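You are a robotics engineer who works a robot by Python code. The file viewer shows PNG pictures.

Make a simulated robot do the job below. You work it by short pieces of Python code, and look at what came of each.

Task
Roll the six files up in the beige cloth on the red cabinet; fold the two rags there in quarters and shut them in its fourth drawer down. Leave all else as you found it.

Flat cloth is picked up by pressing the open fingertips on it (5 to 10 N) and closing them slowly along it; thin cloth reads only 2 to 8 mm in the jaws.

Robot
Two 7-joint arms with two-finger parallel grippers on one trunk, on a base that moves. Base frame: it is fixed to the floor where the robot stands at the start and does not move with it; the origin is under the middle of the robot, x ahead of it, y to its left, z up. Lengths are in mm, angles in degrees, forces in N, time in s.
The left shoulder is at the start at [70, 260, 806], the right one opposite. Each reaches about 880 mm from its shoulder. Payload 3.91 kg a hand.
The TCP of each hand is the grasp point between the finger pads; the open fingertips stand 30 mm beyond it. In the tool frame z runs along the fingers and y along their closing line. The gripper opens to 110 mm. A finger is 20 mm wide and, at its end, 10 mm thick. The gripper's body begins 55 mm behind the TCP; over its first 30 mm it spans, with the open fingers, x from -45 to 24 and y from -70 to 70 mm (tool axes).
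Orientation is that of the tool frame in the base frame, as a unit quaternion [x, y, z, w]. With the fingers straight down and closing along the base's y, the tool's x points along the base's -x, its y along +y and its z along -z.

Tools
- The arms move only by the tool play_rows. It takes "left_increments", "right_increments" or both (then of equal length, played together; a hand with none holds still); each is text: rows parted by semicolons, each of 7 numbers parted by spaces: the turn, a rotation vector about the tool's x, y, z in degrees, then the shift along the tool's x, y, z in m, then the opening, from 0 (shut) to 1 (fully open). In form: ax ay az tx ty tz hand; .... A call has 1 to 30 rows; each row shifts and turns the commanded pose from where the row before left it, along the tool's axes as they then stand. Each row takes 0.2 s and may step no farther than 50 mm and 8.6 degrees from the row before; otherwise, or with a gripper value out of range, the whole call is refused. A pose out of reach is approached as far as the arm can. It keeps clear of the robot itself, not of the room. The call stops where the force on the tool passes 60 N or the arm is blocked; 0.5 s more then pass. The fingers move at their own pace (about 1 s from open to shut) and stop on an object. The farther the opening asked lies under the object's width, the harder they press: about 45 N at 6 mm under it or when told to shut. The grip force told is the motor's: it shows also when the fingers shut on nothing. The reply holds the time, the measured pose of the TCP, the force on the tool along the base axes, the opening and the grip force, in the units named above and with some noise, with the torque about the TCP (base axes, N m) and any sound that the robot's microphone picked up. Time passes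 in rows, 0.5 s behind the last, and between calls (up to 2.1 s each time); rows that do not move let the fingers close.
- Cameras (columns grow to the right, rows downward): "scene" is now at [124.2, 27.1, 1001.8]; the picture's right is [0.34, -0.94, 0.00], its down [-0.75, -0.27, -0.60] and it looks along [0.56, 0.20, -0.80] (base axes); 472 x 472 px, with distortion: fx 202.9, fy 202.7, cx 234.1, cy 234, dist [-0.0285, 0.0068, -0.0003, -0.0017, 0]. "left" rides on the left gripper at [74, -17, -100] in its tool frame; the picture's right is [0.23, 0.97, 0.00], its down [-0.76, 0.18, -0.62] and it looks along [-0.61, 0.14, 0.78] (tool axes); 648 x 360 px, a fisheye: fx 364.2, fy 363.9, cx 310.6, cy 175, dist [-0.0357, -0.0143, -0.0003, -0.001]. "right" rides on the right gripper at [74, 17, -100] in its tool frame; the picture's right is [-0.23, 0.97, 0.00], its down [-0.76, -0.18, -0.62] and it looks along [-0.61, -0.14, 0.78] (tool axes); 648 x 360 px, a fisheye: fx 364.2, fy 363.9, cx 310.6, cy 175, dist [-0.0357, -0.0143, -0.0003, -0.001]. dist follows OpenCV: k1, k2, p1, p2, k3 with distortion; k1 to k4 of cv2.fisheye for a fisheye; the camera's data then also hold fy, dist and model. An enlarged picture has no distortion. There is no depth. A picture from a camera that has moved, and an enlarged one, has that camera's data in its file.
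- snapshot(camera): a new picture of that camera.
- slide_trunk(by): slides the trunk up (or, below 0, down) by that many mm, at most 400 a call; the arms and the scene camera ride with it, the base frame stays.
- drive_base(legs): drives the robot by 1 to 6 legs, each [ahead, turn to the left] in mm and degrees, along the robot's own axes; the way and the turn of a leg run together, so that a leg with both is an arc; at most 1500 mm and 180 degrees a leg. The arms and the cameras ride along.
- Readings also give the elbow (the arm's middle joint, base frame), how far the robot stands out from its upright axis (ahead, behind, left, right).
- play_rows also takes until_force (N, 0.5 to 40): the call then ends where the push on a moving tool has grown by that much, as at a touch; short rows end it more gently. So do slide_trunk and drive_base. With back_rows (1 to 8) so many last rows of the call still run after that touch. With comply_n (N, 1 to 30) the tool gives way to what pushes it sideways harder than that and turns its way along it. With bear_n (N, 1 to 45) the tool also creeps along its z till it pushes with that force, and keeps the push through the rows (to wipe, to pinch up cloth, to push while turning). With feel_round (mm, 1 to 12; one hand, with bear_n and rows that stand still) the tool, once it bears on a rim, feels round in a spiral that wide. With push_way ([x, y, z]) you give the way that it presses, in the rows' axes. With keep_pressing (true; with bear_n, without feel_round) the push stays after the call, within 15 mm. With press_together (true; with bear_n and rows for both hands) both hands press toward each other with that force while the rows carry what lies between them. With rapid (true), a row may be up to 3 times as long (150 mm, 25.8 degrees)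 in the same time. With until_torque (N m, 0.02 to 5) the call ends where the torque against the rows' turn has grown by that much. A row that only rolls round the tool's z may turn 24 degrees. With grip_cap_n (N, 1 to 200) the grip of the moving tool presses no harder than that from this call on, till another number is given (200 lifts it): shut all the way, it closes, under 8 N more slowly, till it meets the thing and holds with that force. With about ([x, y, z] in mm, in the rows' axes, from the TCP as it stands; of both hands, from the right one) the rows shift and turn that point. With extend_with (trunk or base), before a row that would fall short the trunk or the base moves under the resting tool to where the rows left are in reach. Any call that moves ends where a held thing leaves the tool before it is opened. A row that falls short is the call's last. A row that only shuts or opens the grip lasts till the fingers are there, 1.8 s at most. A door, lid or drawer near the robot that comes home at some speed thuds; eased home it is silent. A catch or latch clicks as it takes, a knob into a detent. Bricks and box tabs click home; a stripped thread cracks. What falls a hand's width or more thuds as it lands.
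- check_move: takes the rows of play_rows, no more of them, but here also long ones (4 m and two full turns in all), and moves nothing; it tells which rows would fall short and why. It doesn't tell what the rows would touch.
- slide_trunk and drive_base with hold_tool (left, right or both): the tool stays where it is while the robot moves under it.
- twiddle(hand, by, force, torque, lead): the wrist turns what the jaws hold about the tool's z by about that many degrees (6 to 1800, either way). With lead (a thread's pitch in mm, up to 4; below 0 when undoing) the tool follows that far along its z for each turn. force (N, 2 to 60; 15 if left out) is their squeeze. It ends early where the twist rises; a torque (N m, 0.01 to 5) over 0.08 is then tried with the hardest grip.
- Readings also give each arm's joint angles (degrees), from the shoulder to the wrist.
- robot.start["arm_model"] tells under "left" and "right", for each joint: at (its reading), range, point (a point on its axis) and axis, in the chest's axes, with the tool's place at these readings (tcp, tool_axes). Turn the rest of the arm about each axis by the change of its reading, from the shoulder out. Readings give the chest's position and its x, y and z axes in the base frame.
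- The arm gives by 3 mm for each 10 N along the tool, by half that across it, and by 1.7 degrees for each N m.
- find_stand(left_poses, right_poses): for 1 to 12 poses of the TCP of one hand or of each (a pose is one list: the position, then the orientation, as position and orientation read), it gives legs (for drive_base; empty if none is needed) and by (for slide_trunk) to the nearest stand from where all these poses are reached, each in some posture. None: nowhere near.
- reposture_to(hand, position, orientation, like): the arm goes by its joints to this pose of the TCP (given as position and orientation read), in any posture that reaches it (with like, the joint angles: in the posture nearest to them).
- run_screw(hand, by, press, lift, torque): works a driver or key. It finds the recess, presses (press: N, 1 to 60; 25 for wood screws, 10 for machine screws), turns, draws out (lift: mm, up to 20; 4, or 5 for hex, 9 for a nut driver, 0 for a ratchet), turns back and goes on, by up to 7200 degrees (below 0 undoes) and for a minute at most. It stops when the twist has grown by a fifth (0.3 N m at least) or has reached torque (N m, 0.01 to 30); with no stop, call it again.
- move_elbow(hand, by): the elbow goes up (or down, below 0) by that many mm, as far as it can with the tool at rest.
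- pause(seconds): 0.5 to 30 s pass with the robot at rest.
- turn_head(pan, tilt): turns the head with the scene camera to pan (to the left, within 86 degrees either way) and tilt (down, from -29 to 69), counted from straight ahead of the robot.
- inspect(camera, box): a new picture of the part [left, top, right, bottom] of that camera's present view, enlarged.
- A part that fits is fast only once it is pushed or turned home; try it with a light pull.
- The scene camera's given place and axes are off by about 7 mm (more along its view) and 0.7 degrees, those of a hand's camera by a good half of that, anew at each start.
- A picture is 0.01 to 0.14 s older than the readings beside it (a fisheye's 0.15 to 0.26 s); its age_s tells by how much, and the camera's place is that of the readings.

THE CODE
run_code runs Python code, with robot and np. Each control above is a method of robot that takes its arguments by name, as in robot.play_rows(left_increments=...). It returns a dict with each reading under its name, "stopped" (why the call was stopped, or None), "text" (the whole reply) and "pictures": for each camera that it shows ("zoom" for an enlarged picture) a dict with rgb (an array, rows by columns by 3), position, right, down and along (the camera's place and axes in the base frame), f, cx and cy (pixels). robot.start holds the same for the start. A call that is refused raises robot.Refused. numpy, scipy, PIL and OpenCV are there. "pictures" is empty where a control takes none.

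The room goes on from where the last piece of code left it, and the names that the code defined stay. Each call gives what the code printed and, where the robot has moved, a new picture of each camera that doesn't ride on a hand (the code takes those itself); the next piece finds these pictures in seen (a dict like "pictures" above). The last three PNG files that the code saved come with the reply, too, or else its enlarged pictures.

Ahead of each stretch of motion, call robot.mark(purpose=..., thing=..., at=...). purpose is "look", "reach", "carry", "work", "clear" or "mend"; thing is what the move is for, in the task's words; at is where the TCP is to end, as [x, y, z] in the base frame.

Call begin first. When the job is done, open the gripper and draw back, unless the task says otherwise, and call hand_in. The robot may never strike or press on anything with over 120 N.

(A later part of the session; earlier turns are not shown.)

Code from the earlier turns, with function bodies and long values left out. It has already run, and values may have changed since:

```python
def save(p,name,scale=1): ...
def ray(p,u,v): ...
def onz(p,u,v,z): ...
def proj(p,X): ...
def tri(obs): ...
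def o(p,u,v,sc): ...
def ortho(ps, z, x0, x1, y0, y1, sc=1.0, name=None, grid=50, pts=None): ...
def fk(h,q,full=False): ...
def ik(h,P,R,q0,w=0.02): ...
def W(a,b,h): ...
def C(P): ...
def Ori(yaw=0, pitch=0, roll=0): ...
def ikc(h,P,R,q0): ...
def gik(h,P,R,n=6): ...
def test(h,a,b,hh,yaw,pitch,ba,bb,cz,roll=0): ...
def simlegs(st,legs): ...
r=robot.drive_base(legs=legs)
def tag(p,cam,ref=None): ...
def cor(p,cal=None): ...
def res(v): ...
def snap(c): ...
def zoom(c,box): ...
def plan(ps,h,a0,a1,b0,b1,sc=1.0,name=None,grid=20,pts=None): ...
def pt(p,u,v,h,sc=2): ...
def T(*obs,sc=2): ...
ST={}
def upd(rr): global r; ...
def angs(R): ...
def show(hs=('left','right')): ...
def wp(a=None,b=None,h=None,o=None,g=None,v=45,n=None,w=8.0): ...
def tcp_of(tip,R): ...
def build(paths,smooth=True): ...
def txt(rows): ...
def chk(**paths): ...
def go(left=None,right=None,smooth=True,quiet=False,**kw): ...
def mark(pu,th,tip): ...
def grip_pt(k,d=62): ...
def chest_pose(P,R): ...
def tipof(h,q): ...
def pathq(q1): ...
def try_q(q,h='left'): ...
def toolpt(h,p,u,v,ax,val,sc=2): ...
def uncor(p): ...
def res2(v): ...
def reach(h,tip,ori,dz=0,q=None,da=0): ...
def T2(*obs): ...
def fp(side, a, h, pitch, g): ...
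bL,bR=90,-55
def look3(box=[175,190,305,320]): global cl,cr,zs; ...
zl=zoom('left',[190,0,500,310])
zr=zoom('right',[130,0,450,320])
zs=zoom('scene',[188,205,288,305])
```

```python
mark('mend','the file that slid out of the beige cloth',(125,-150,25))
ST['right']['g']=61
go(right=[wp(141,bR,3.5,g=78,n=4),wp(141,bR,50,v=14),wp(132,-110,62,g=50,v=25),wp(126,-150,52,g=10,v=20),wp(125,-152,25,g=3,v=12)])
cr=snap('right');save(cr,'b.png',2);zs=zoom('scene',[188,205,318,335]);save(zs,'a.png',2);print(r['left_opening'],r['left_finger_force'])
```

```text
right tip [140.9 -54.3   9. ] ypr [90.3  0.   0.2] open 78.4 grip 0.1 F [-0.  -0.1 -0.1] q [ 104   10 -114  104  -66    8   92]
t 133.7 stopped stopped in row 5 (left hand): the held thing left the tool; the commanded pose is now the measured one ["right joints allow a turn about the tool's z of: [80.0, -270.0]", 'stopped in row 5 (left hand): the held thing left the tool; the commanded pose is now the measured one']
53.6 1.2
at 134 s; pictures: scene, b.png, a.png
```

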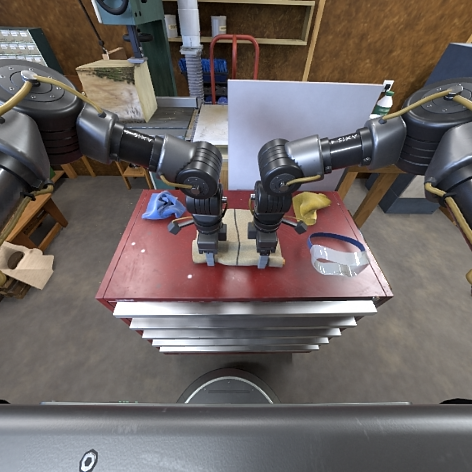

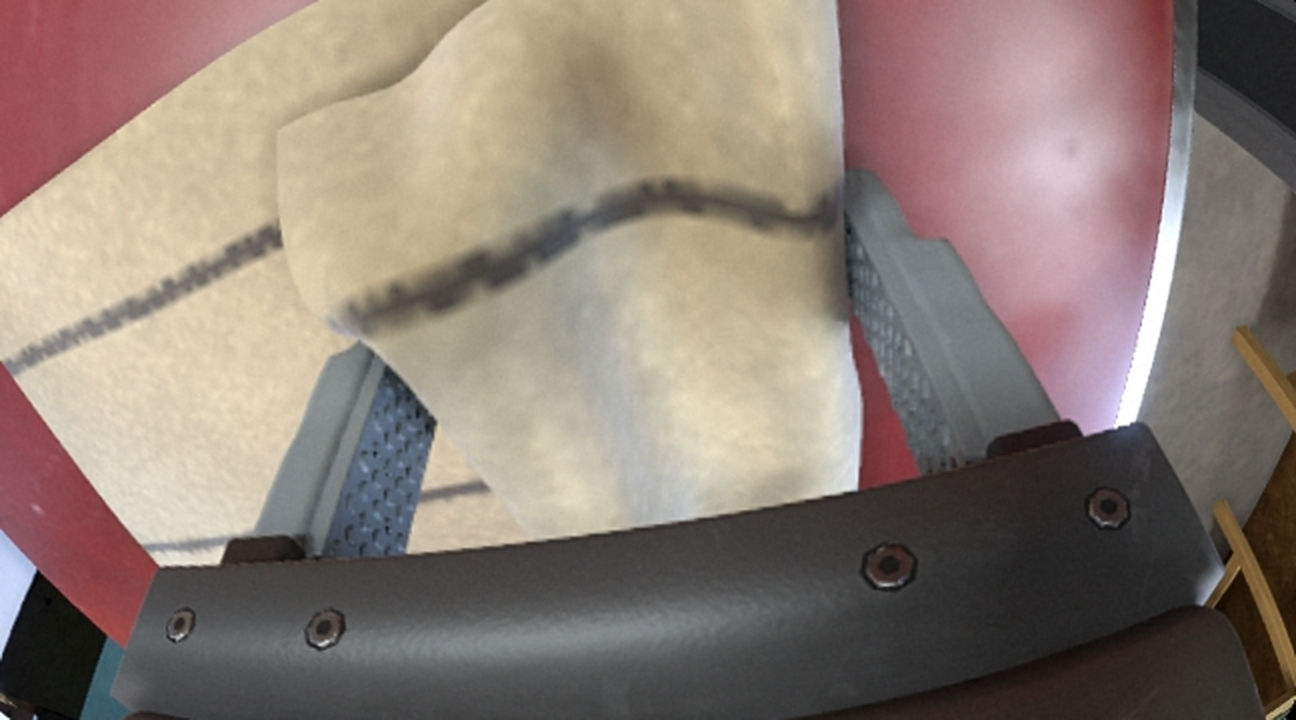

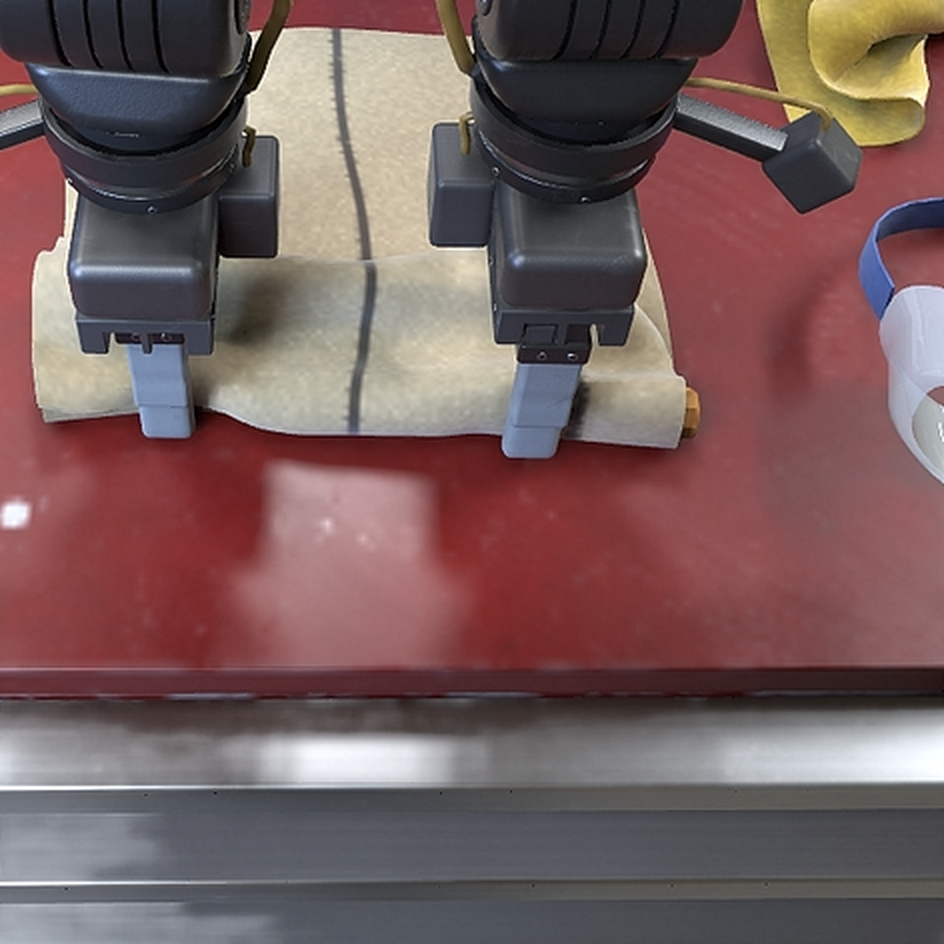

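```python
ST['right']['g']=78
go(right=[wp(141,bR,15,g=86,n=2),wp(141,bR,55,v=14),wp(132,-110,65,g=50,v=25),wp(126,-152,55,g=10,v=20),wp(125,-156,28,g=3,v=12)])
cr=snap('right');save(cr,'b.png',2);zs=zoom('scene',[188,205,318,335]);save(zs,'a.png',2);print(r['left_opening'],r['left_finger_force'])
```

```text
right tip [ 125.6 -155.8   28. ] ypr [90.3 -0.1  0.1] open 54.2 grip 0.1 F [ 0.1 -0.1  0. ] q [ 107   26 -116  116  -68    6   88]
t 137.3 stopped None ["right joints allow a turn about the tool's z of: [80.0, -260.0]"]
53.6 0.7
at 138 s; pictures: scene, b.png, a.png
```

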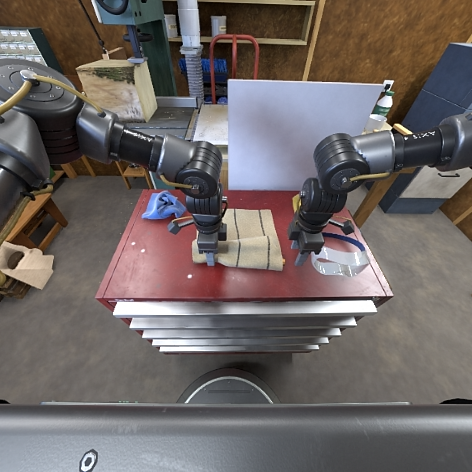

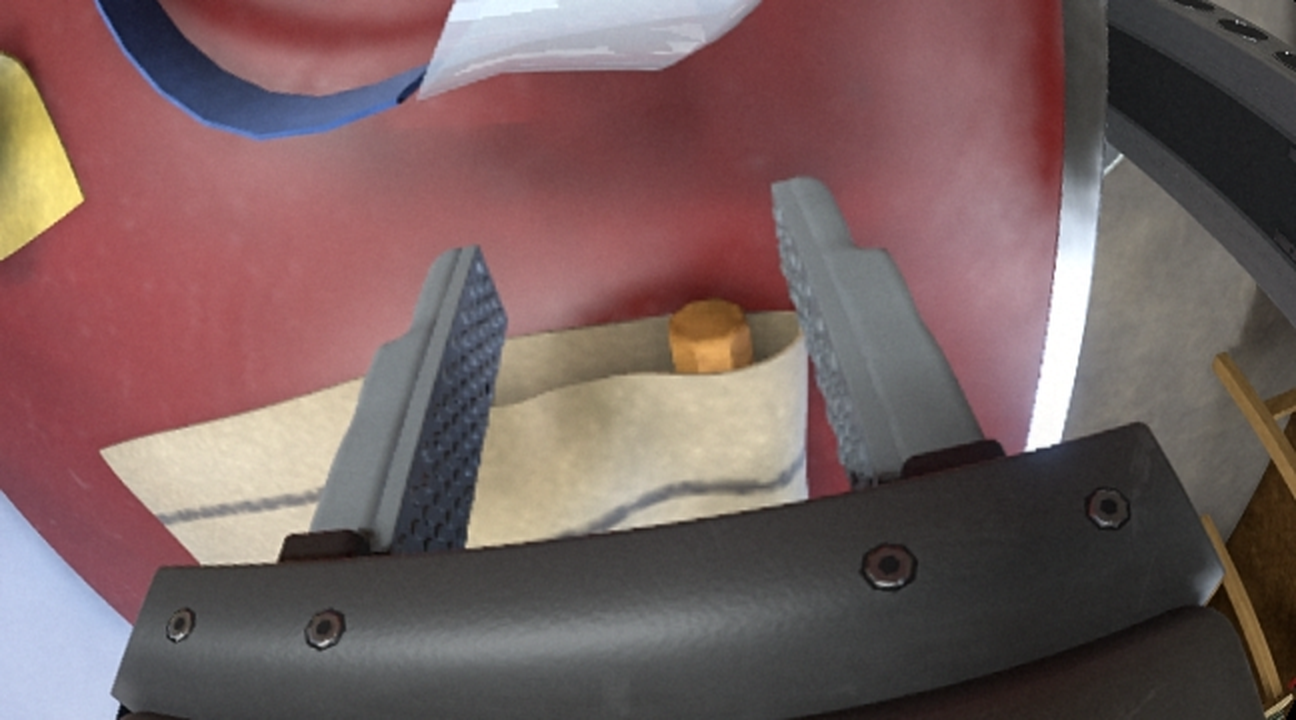

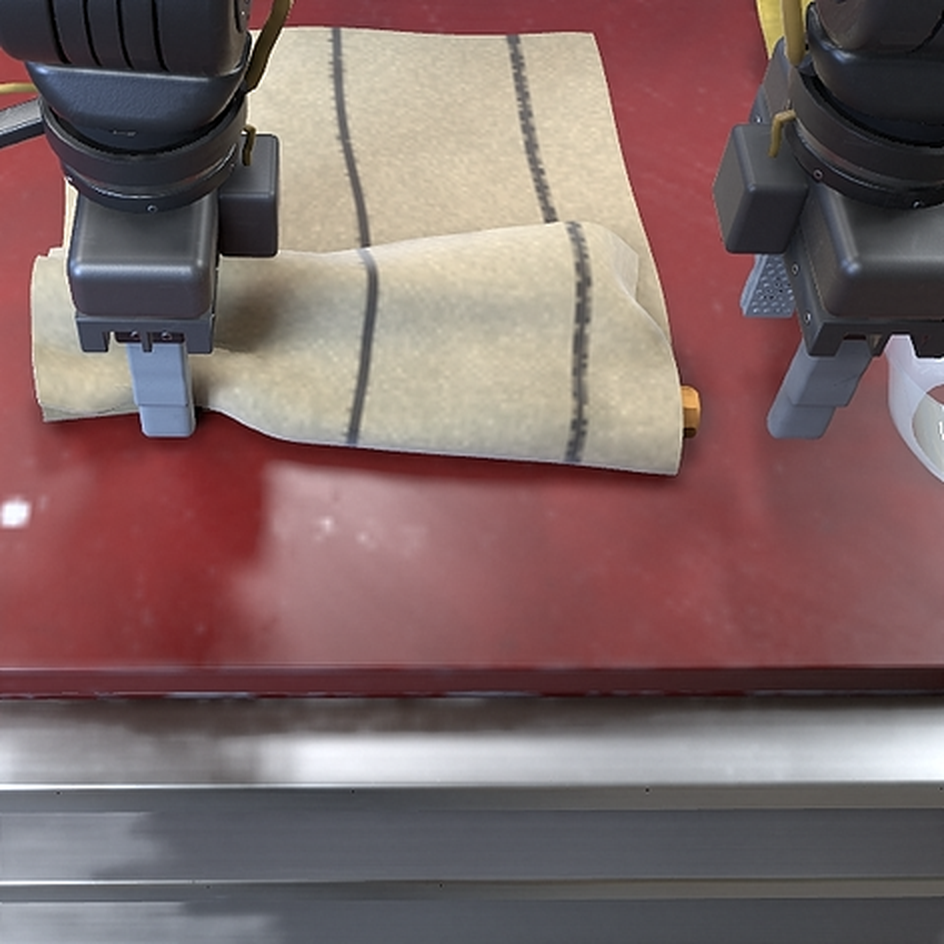

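```python
print(T2((zs,699,412,2),(cr,708,322,2)), pt(cr,708,322,11.3))
print('corner far R',pt(cr,101,451,1.3),pt(zs,594,33,1.3))
zr=zoom('right',[200,100,440,300]);save(zr,'a.png',1.5)
plan([zs],1.3,60,380,-150,180,2.5,'c.png',grid=20);
```

```text
([112.6, -123.4, 11.4], [0.5, 0.5]) [ 113.  -123.1   11.3]
corner far R [ 345.2 -108.5    1.3] [ 347.3 -106.9    1.3]
at 140 s; pictures: a.png, c.png
```

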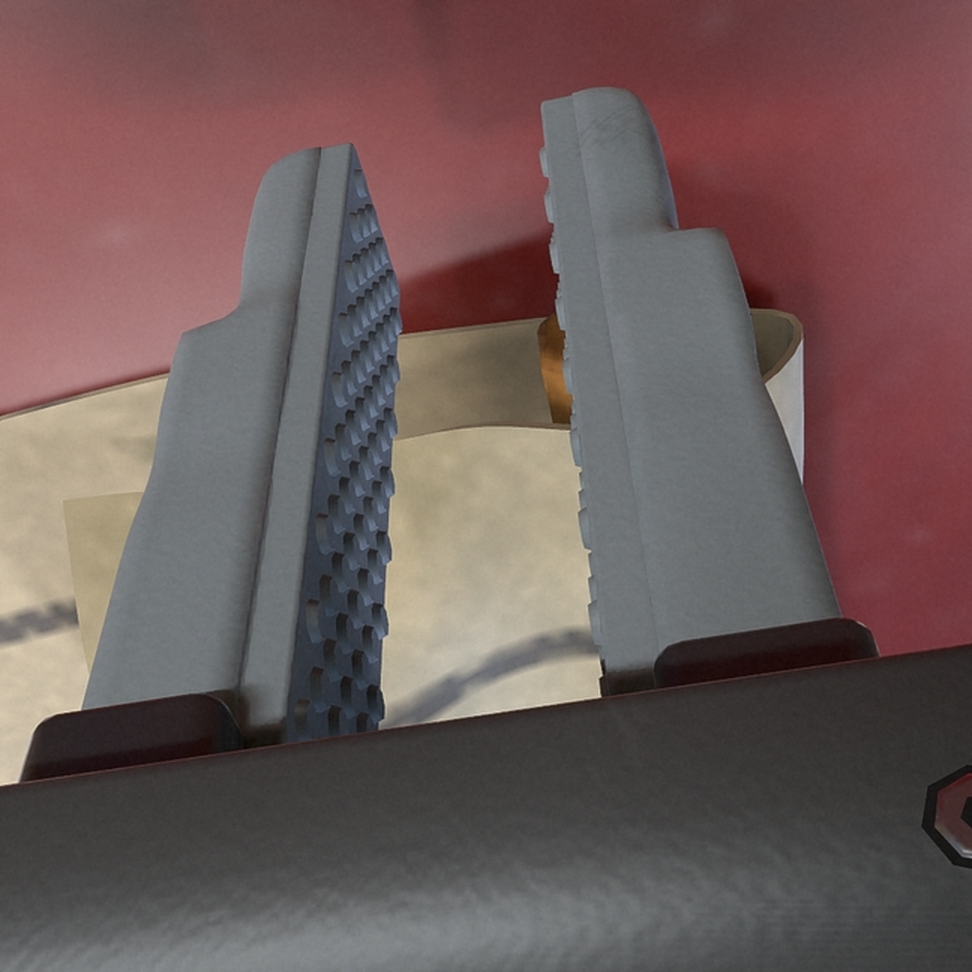

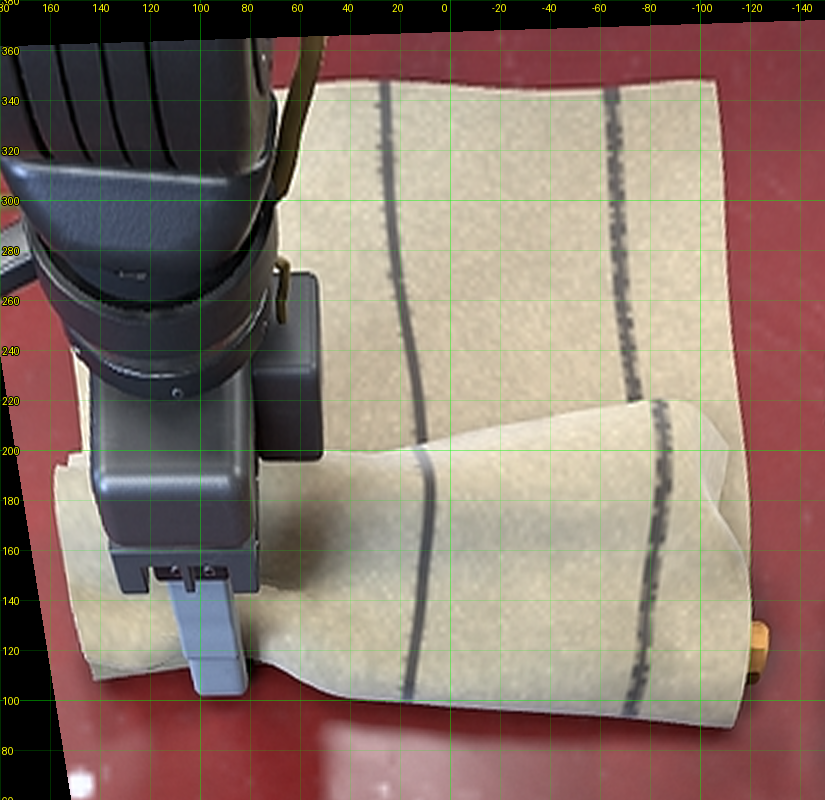

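```python
go(right=[wp(113,-146,12,g=3,v=10),wp(113,-137,6,v=6)],grip_cap_n=200,quiet=True)
go(right=[wp(113.5,-112,6,v=4)],until_force=7)
zs=zoom('scene',[188,205,318,335]);save(zs,'a.png',2);save(snap('right'),'b.png',1.5)
```

```text
right tip [ 112.8 -112.1    5.2] ypr [90.3 -0.1  0.1] open 2.0 grip 0.1 F [-0.2 -0.6  0.2] q [ 104   19 -115  115  -66    4   94]
t 145.0 stopped None ["right joints allow a turn about the tool's z of: [80.0, -270.0]"]
at 145 s; pictures: scene, a.png, b.png
```

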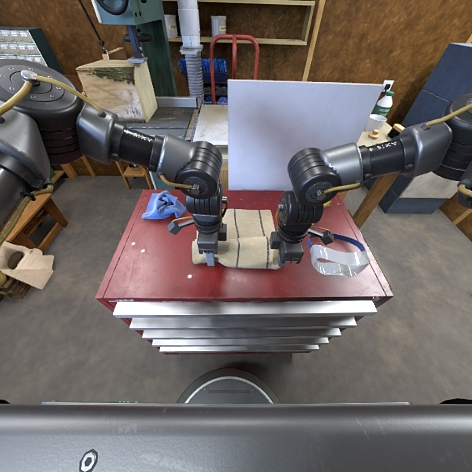

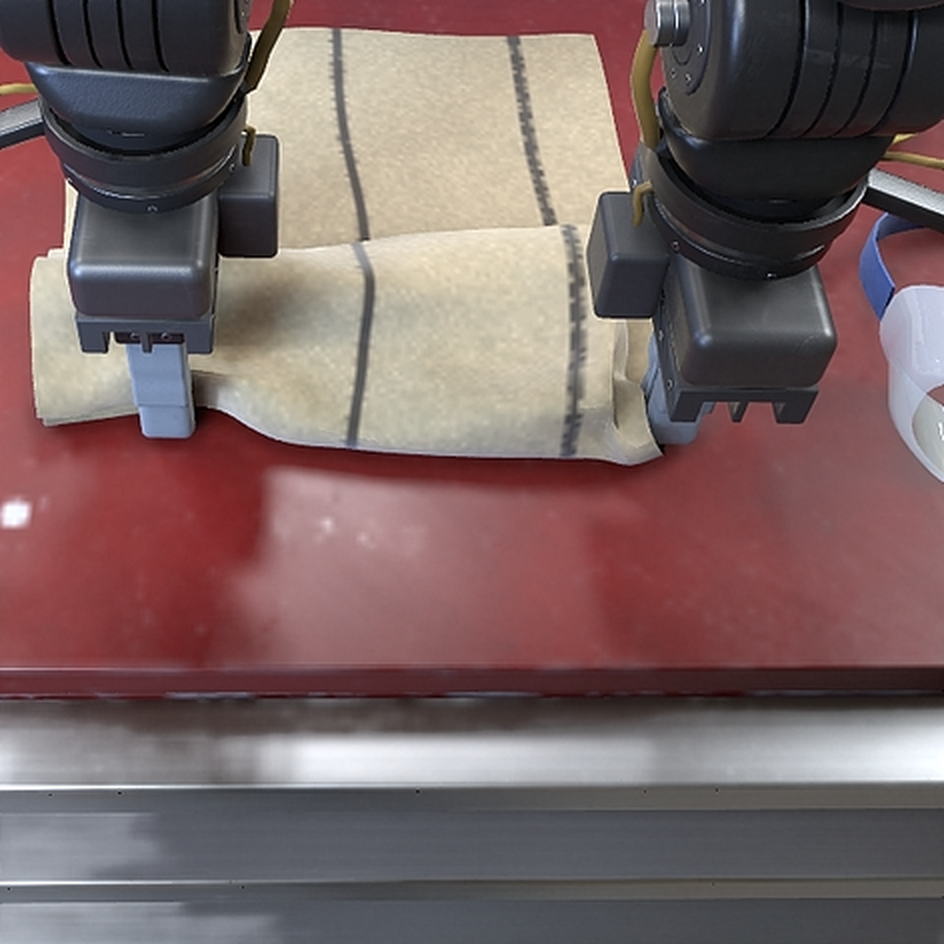

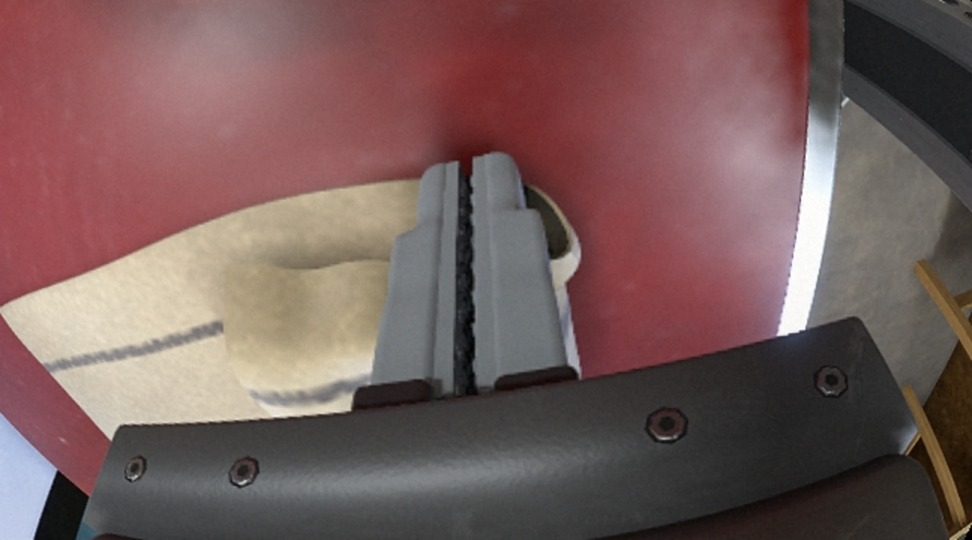

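```python
mark('clear','the file in the beige cloth',(150,-150,55))
go(right=[wp(116,-135,9,v=12),wp(140,-150,50,g=90,v=20)])
cr=snap('right');zs=zoom('scene',[188,205,318,335]);save(zs,'a.png',2);save(cr,'b.png',2)
```

```text
right tip [ 140.3 -149.1   50.8] ypr [90.4 -0.1  0.2] open 89.4 grip 0.0 F [-0.1  0.1  0. ] q [ 110   25 -115  112  -68   10   86]
t 146.8 stopped None ["right joints allow a turn about the tool's z of: [80.0, -260.0]"]
at 147 s; pictures: scene, a.png, b.png
```

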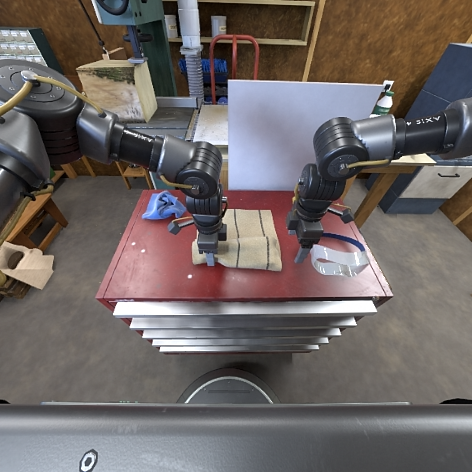

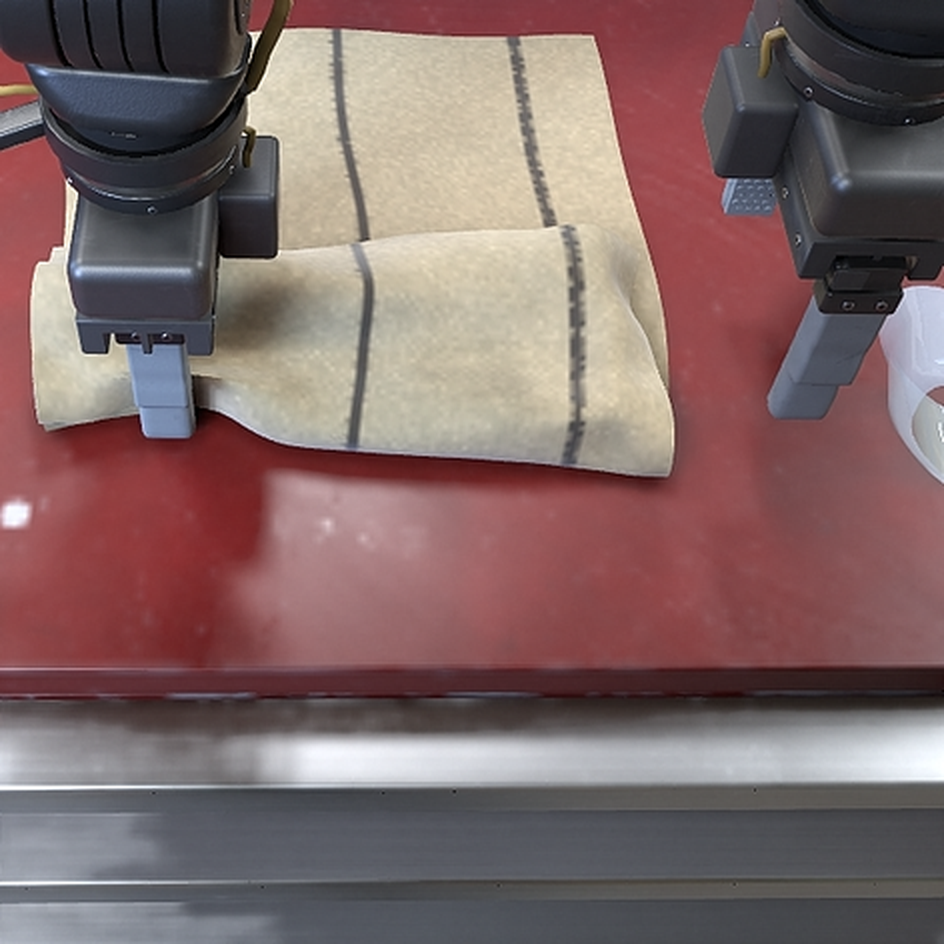

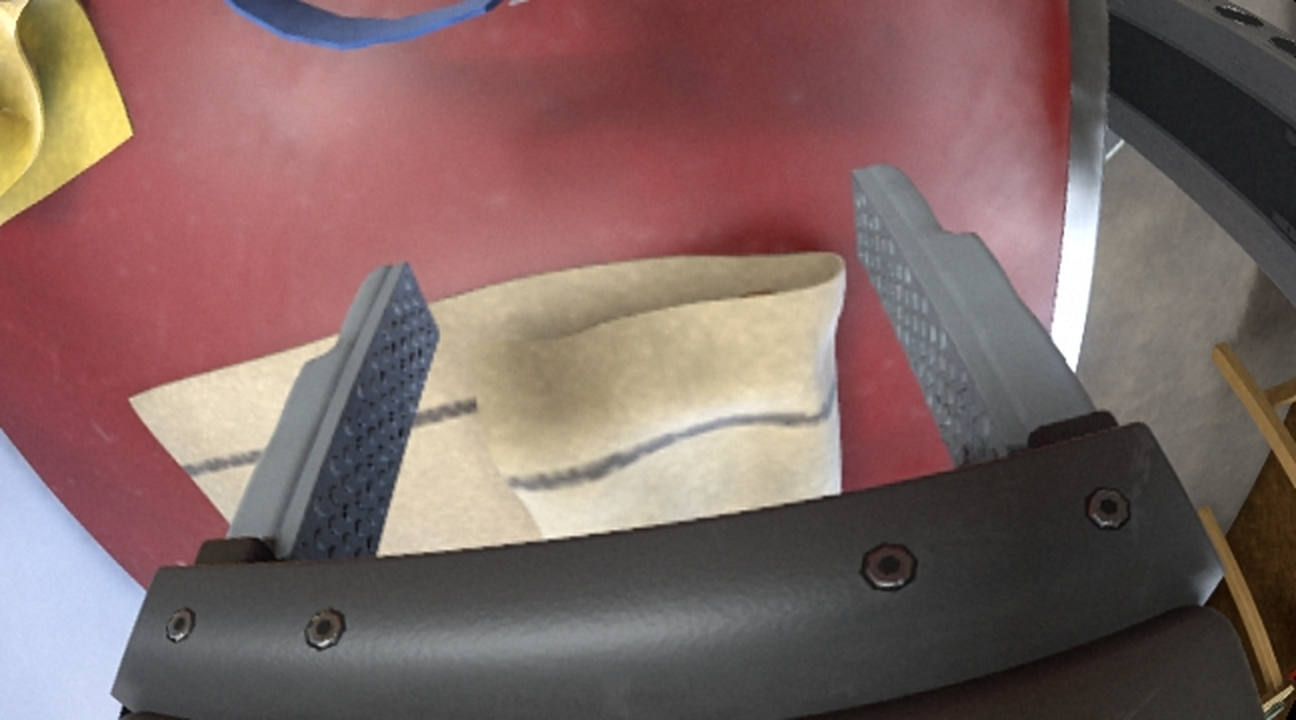

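```python
mark('reach','the far edge of the beige cloth',(308,132,20))
ST['left']['g']=54
go(left=[wp(140,90,4,g=72,n=3),wp(140,90,55,v=14),wp(240,120,70,(-90,0),50,v=35),wp(308,132,22,g=44,v=25)],
   right=[wp(150,-145,55,g=80,n=3),wp(190,-125,65,g=60),wp(260,-95,65,(90,0),44,v=35),wp(315,-77,22,g=44,v=25)],grip_cap_n=200)
look3([170,175,305,310]);plan([cl],1.3,260,380,80,190,4,'c.png',grid=10);
```

```text
left tip [308.2 132.5  22.4] ypr [-89.9   0.1  -0.1] open 44.2 grip 0.0 F [ 0.3 -0.2 -0.4] q [ 102   -3 -130   54  -62   33   61]
right tip [315.  -78.   21.2] ypr [90.1  0.2 -0. ] open 44.4 grip 0.0 F [-0.1 -0.1  0.1] q [ 100   -2 -126   50  -67   31   56]
t 150.9 stopped None ["left joints allow a turn about the tool's z of: [240.0, -130.0]", "right joints allow a turn about the tool's z of: [130.0, -240.0]"]
at 151 s; pictures: scene, a.png, b.png, c.png
```

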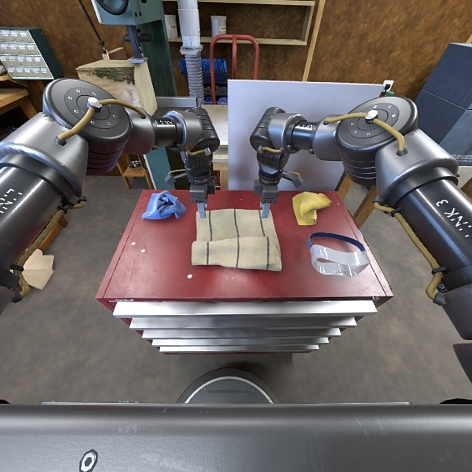

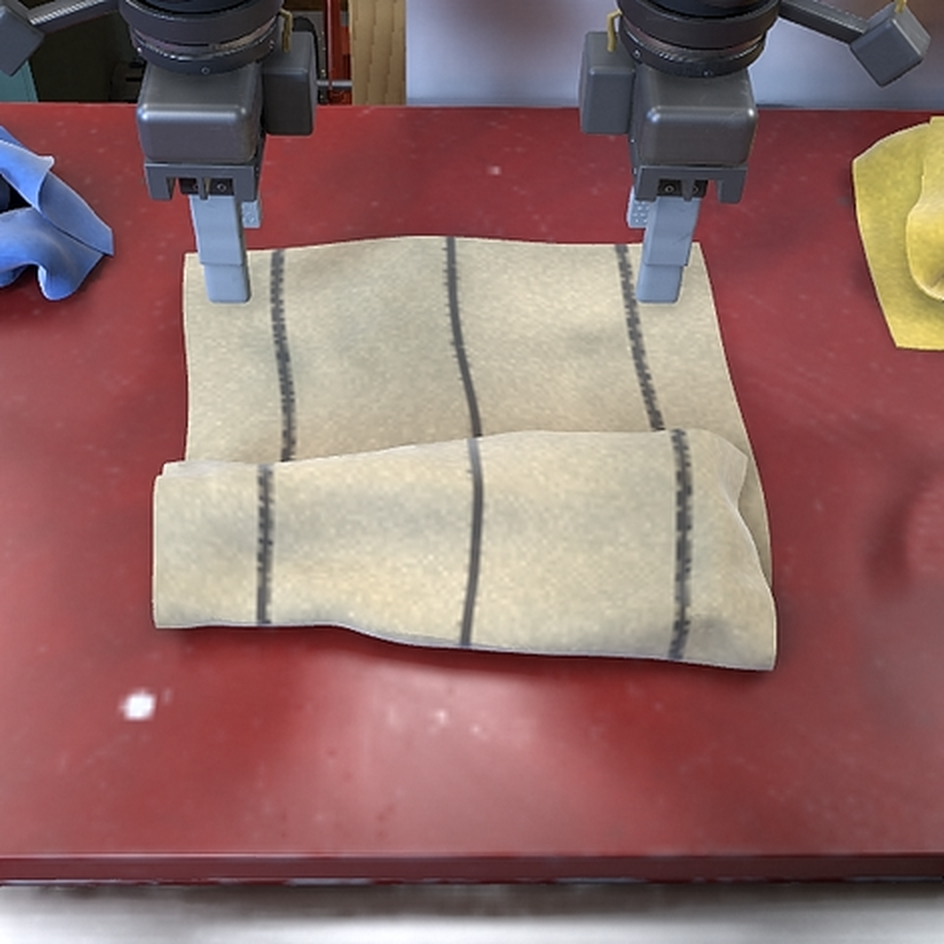

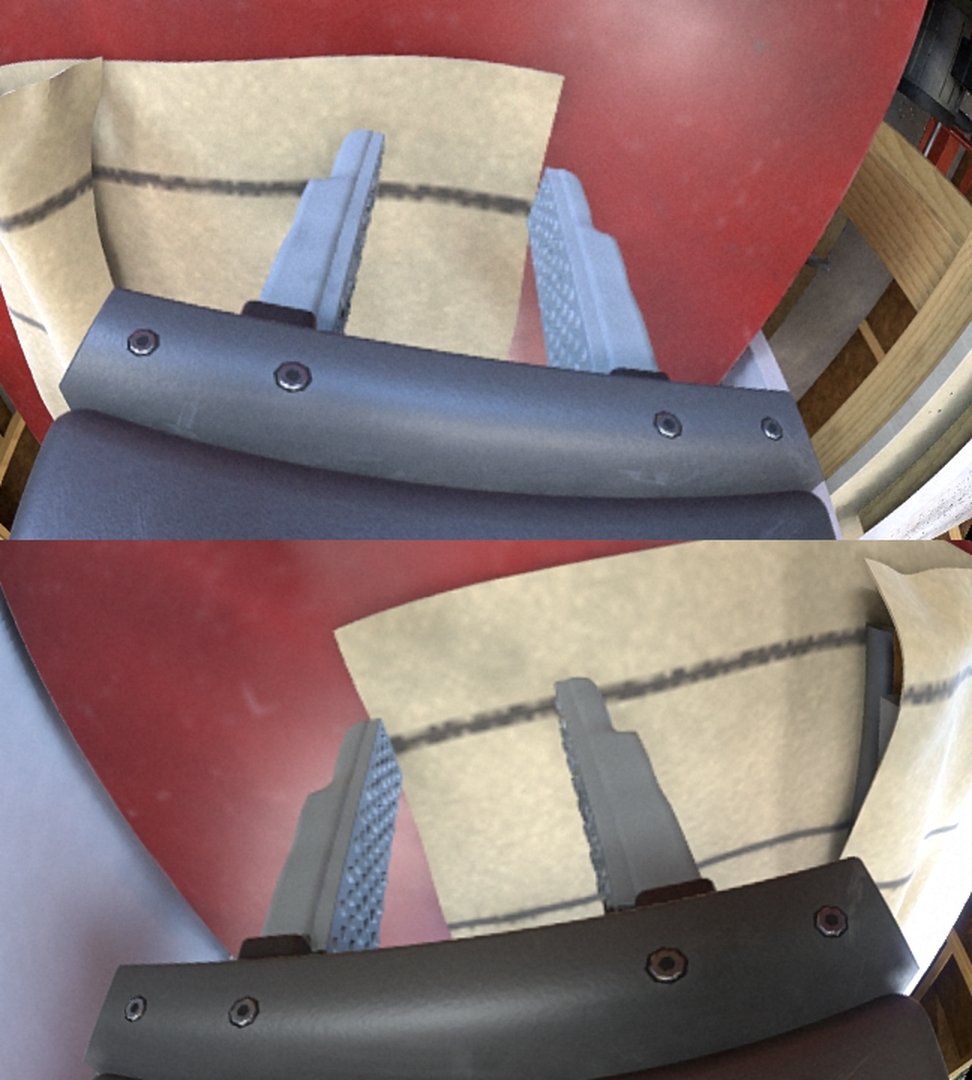

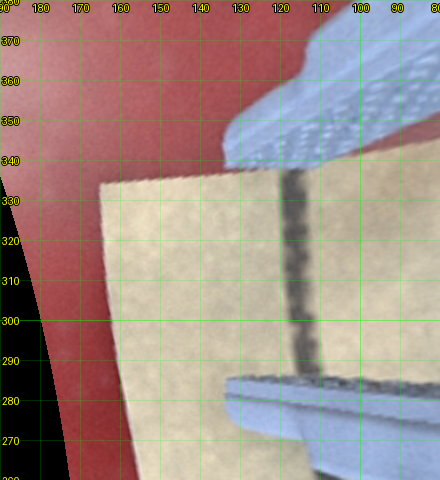

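```python
def pinch(L=None,R_=None,f=6,n=10):
    # L,R_: (a,b,h) fingertip point to come to, then press and close
    go(left=None if L is None else [wp(L[0],L[1],L[2]+5,v=14),wp(*L,n=1)],right=None if R_ is None else [wp(R_[0],R_[1],R_[2]+5,v=14),wp(*R_,n=1)],quiet=True)
    P=[wp(n=2),wp(g=0,n=n),wp(n=2)]
    return go(left=None if L is None else P,right=None if R_ is None else P,bear_n=f)
mark('work','pinch the far edge of the beige cloth',(305.5,132,1))
pinch((305.5,132,2),(312.5,-77,2))
look3([170,175,305,310])
```

```text
left tip [305.4 131.3   1.9] ypr [-89.7   0.2  -0.1] open 2.4 grip 18.5 F [-0.9 -0.   5.8] q [ 100   -3 -130   53  -61   31   61]
right tip [310.9 -76.7   1.8] ypr [90.1  0.   0.2] open 2.0 grip 45.2 F [-1.1  1.2  5. ] q [  98   -2 -126   50  -66   29   56]
t 160.5 stopped None ["left joints allow a turn about the tool's z of: [240.0, -130.0]", "right joints allow a turn about the tool's z of: [130.0, -240.0]"]
at 161 s; pictures: scene, a.png, b.png
```

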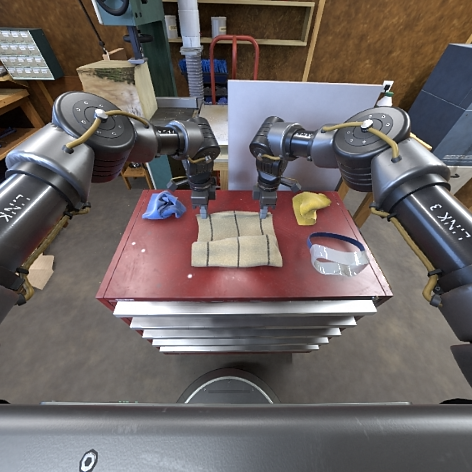

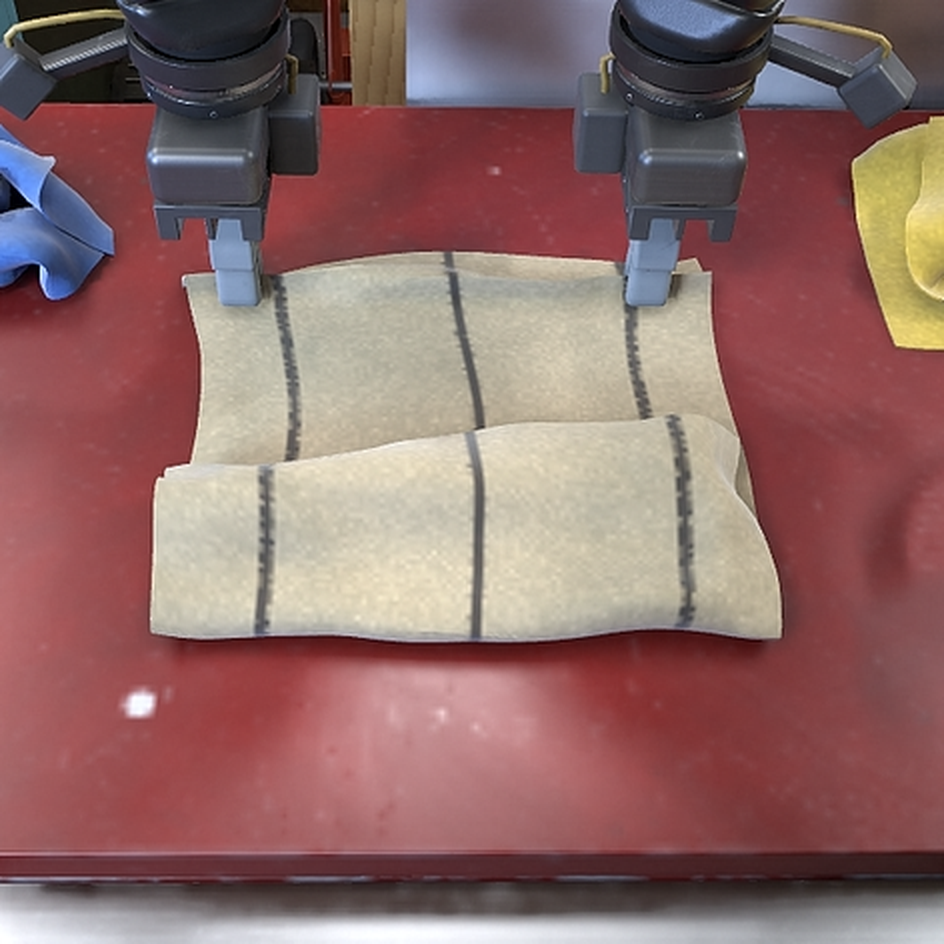

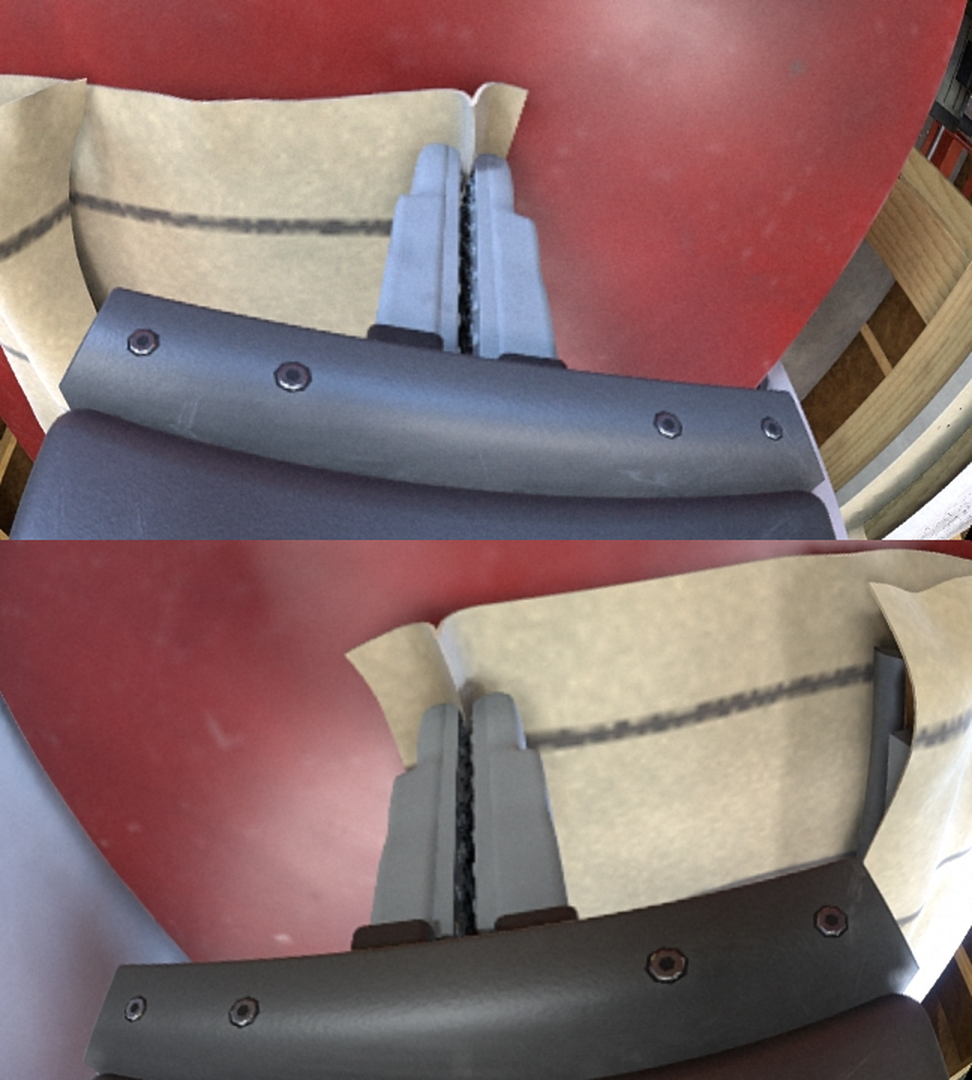

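```python
mark('work','wind the beige cloth round the files',(100,118,48))
PL=[wp(298,131,22,(-90,0),v=10),wp(272,128,62,(-90,5),v=14),wp(228,125,92,(-90,12),v=14),wp(175,122,98,(-90,20),v=14),wp(128,119,78,(-90,28),v=12),wp(98,118,48,(-90,35),v=9)]
PR=[wp(303,-77,22,(90,0),v=10),wp(278,-80,62,(90,5),v=14),wp(234,-83,92,(90,12),v=14),wp(181,-86,96,(90,20),v=14),wp(133,-89,76,(90,28),v=12),wp(102,-90,46,(90,35),v=9)]
go(left=PL,right=PR)
look3([170,195,305,330])
```

```text
left tip [ 98.5 118.3  45.1] ypr [-90.3  34.8  -0.1] open 2.4 grip 18.7 F [ 0.6 -0.3  0. ] q [ 115   -9 -125  138  -74  -32  145]
right tip [103.5 -89.6  42.3] ypr [89.8 35.3 -0.3] open 2.0 grip 44.7 F [0.1 0.4 0.3] q [ 115   -6 -130  141  -72  -36  145]
t 166.6 stopped None ["left joints allow a turn about the tool's z of: [310.0, -20.0]", "right joints allow a turn about the tool's z of: [30.0, -310.0]"]
at 167 s; pictures: scene, a.png, b.png
```

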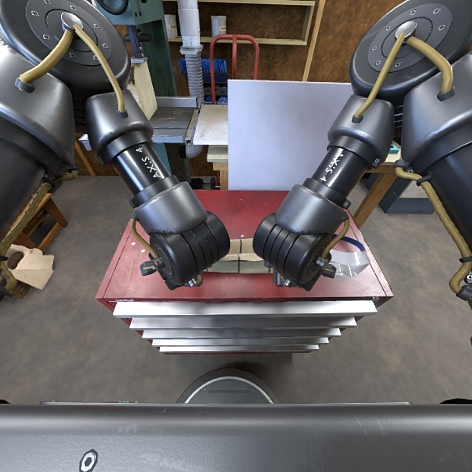

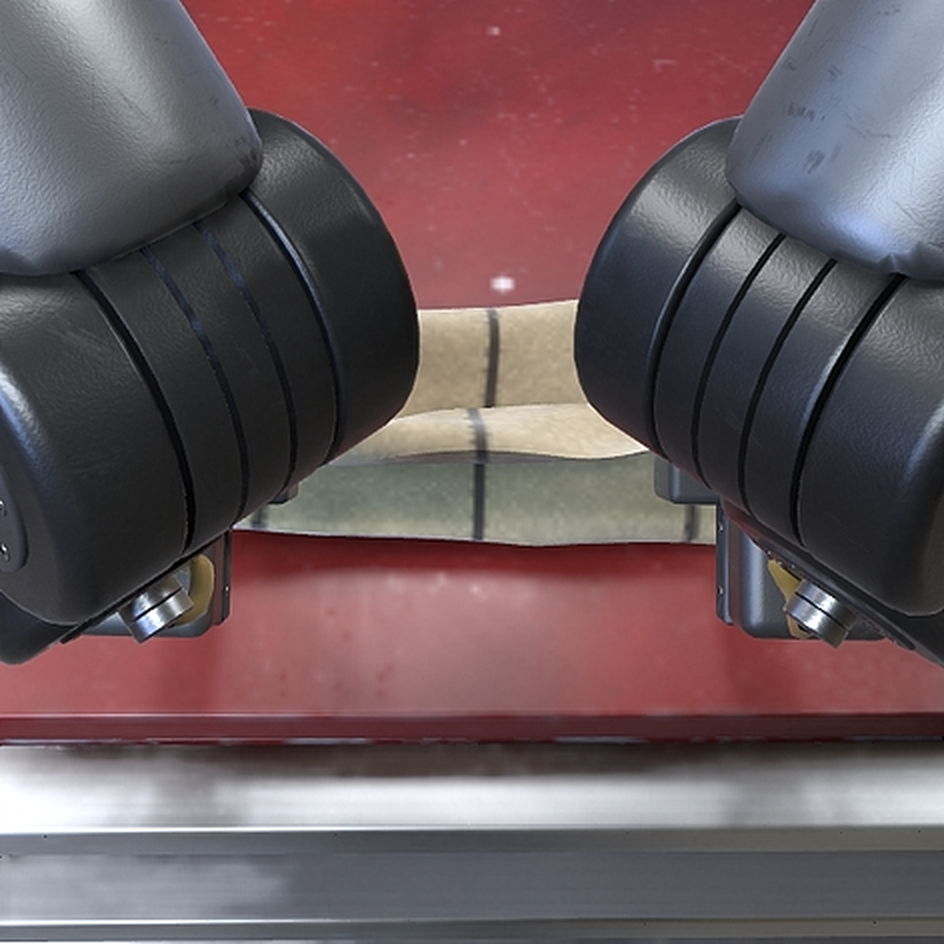

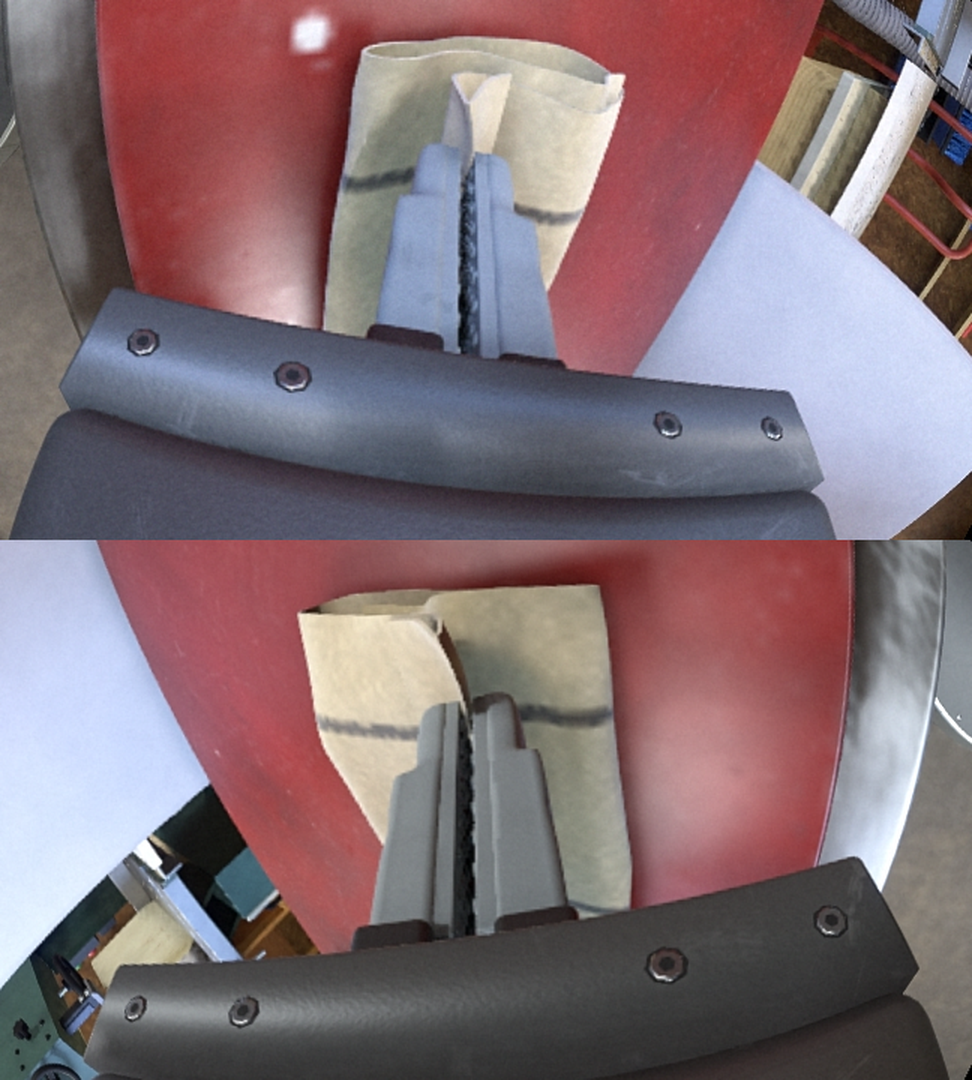

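```python
plan([cl],12,40,220,60,180,4,'a.png',grid=10);plan([cr],12,40,220,-150,-30,4,'b.png',grid=10)
print(pt(zs,480,541,6),pt(zs,492,309,35),pt(zs,690,545,6),pt(zs,260,531,6))
```

```text
[77.5 10.8  6. ] [175.4   6.3  35. ] [ 77.6 -74.7   6. ] [ 80.1 100.4   6. ]
at 167 s; pictures: a.png, b.png
```

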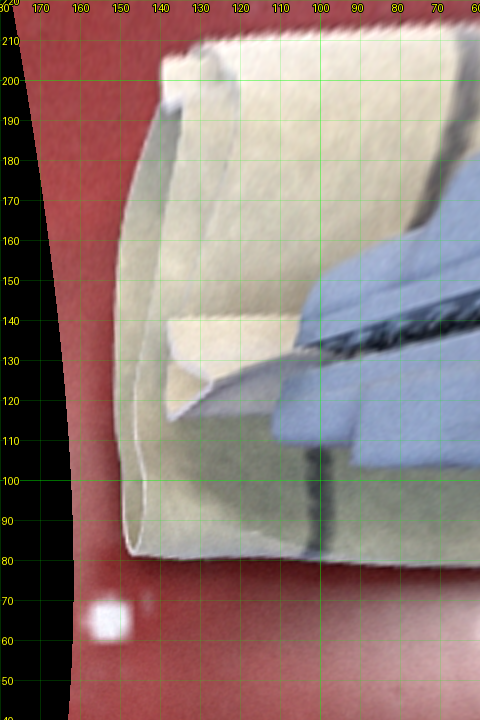

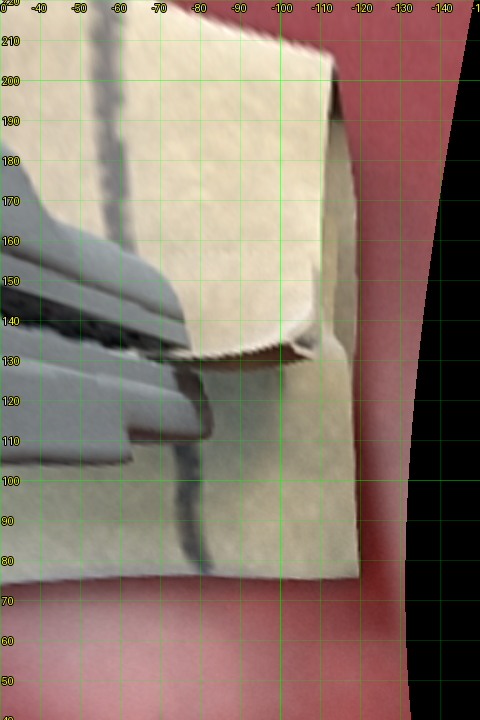

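```python
PL=[wp(86,118,30,(-90,28),v=7),wp(82,118,18,(-90,24),v=6)]
PR=[wp(88,-90,29,(90,28),v=7),wp(83,-90,18,(90,24),v=6)]
QL=[wp(76,118,17,g=22,n=3),wp(52,118,24,(-90,15),g=26,v=9),wp(60,112,62,(-90,5),g=70,v=16)]
QR=[wp(77,-90,17,g=22,n=3),wp(52,-90,24,(90,15),g=26,v=9),wp(60,-84,62,(90,5),g=70,v=16)]
chk(left=PL+QL,right=PR+QR)
go(left=PL,right=PR)
look3([170,195,305,330])
```

```text
{'left': 14, 'right': 14}
every row is in reach
left tip [ 81.8 118.4  18. ] ypr [-89.8  24.    0.1] open 2.4 grip 18.7 F [ 0.3 -0.2  0.1] q [ 111   -2 -122  134  -68  -24  131]
right tip [ 82.8 -89.5  18.3] ypr [89.8 24.  -0.1] open 2.0 grip 45.5 F [0.5 0.7 0.2] q [ 112    2 -126  137  -65  -27  130]
t 168.3 stopped None ["left joints allow a turn about the tool's z of: [300.0, -40.0]", "right joints allow a turn about the tool's z of: [40.0, -300.0]"]
at 168 s; pictures: scene, a.png, b.png
```

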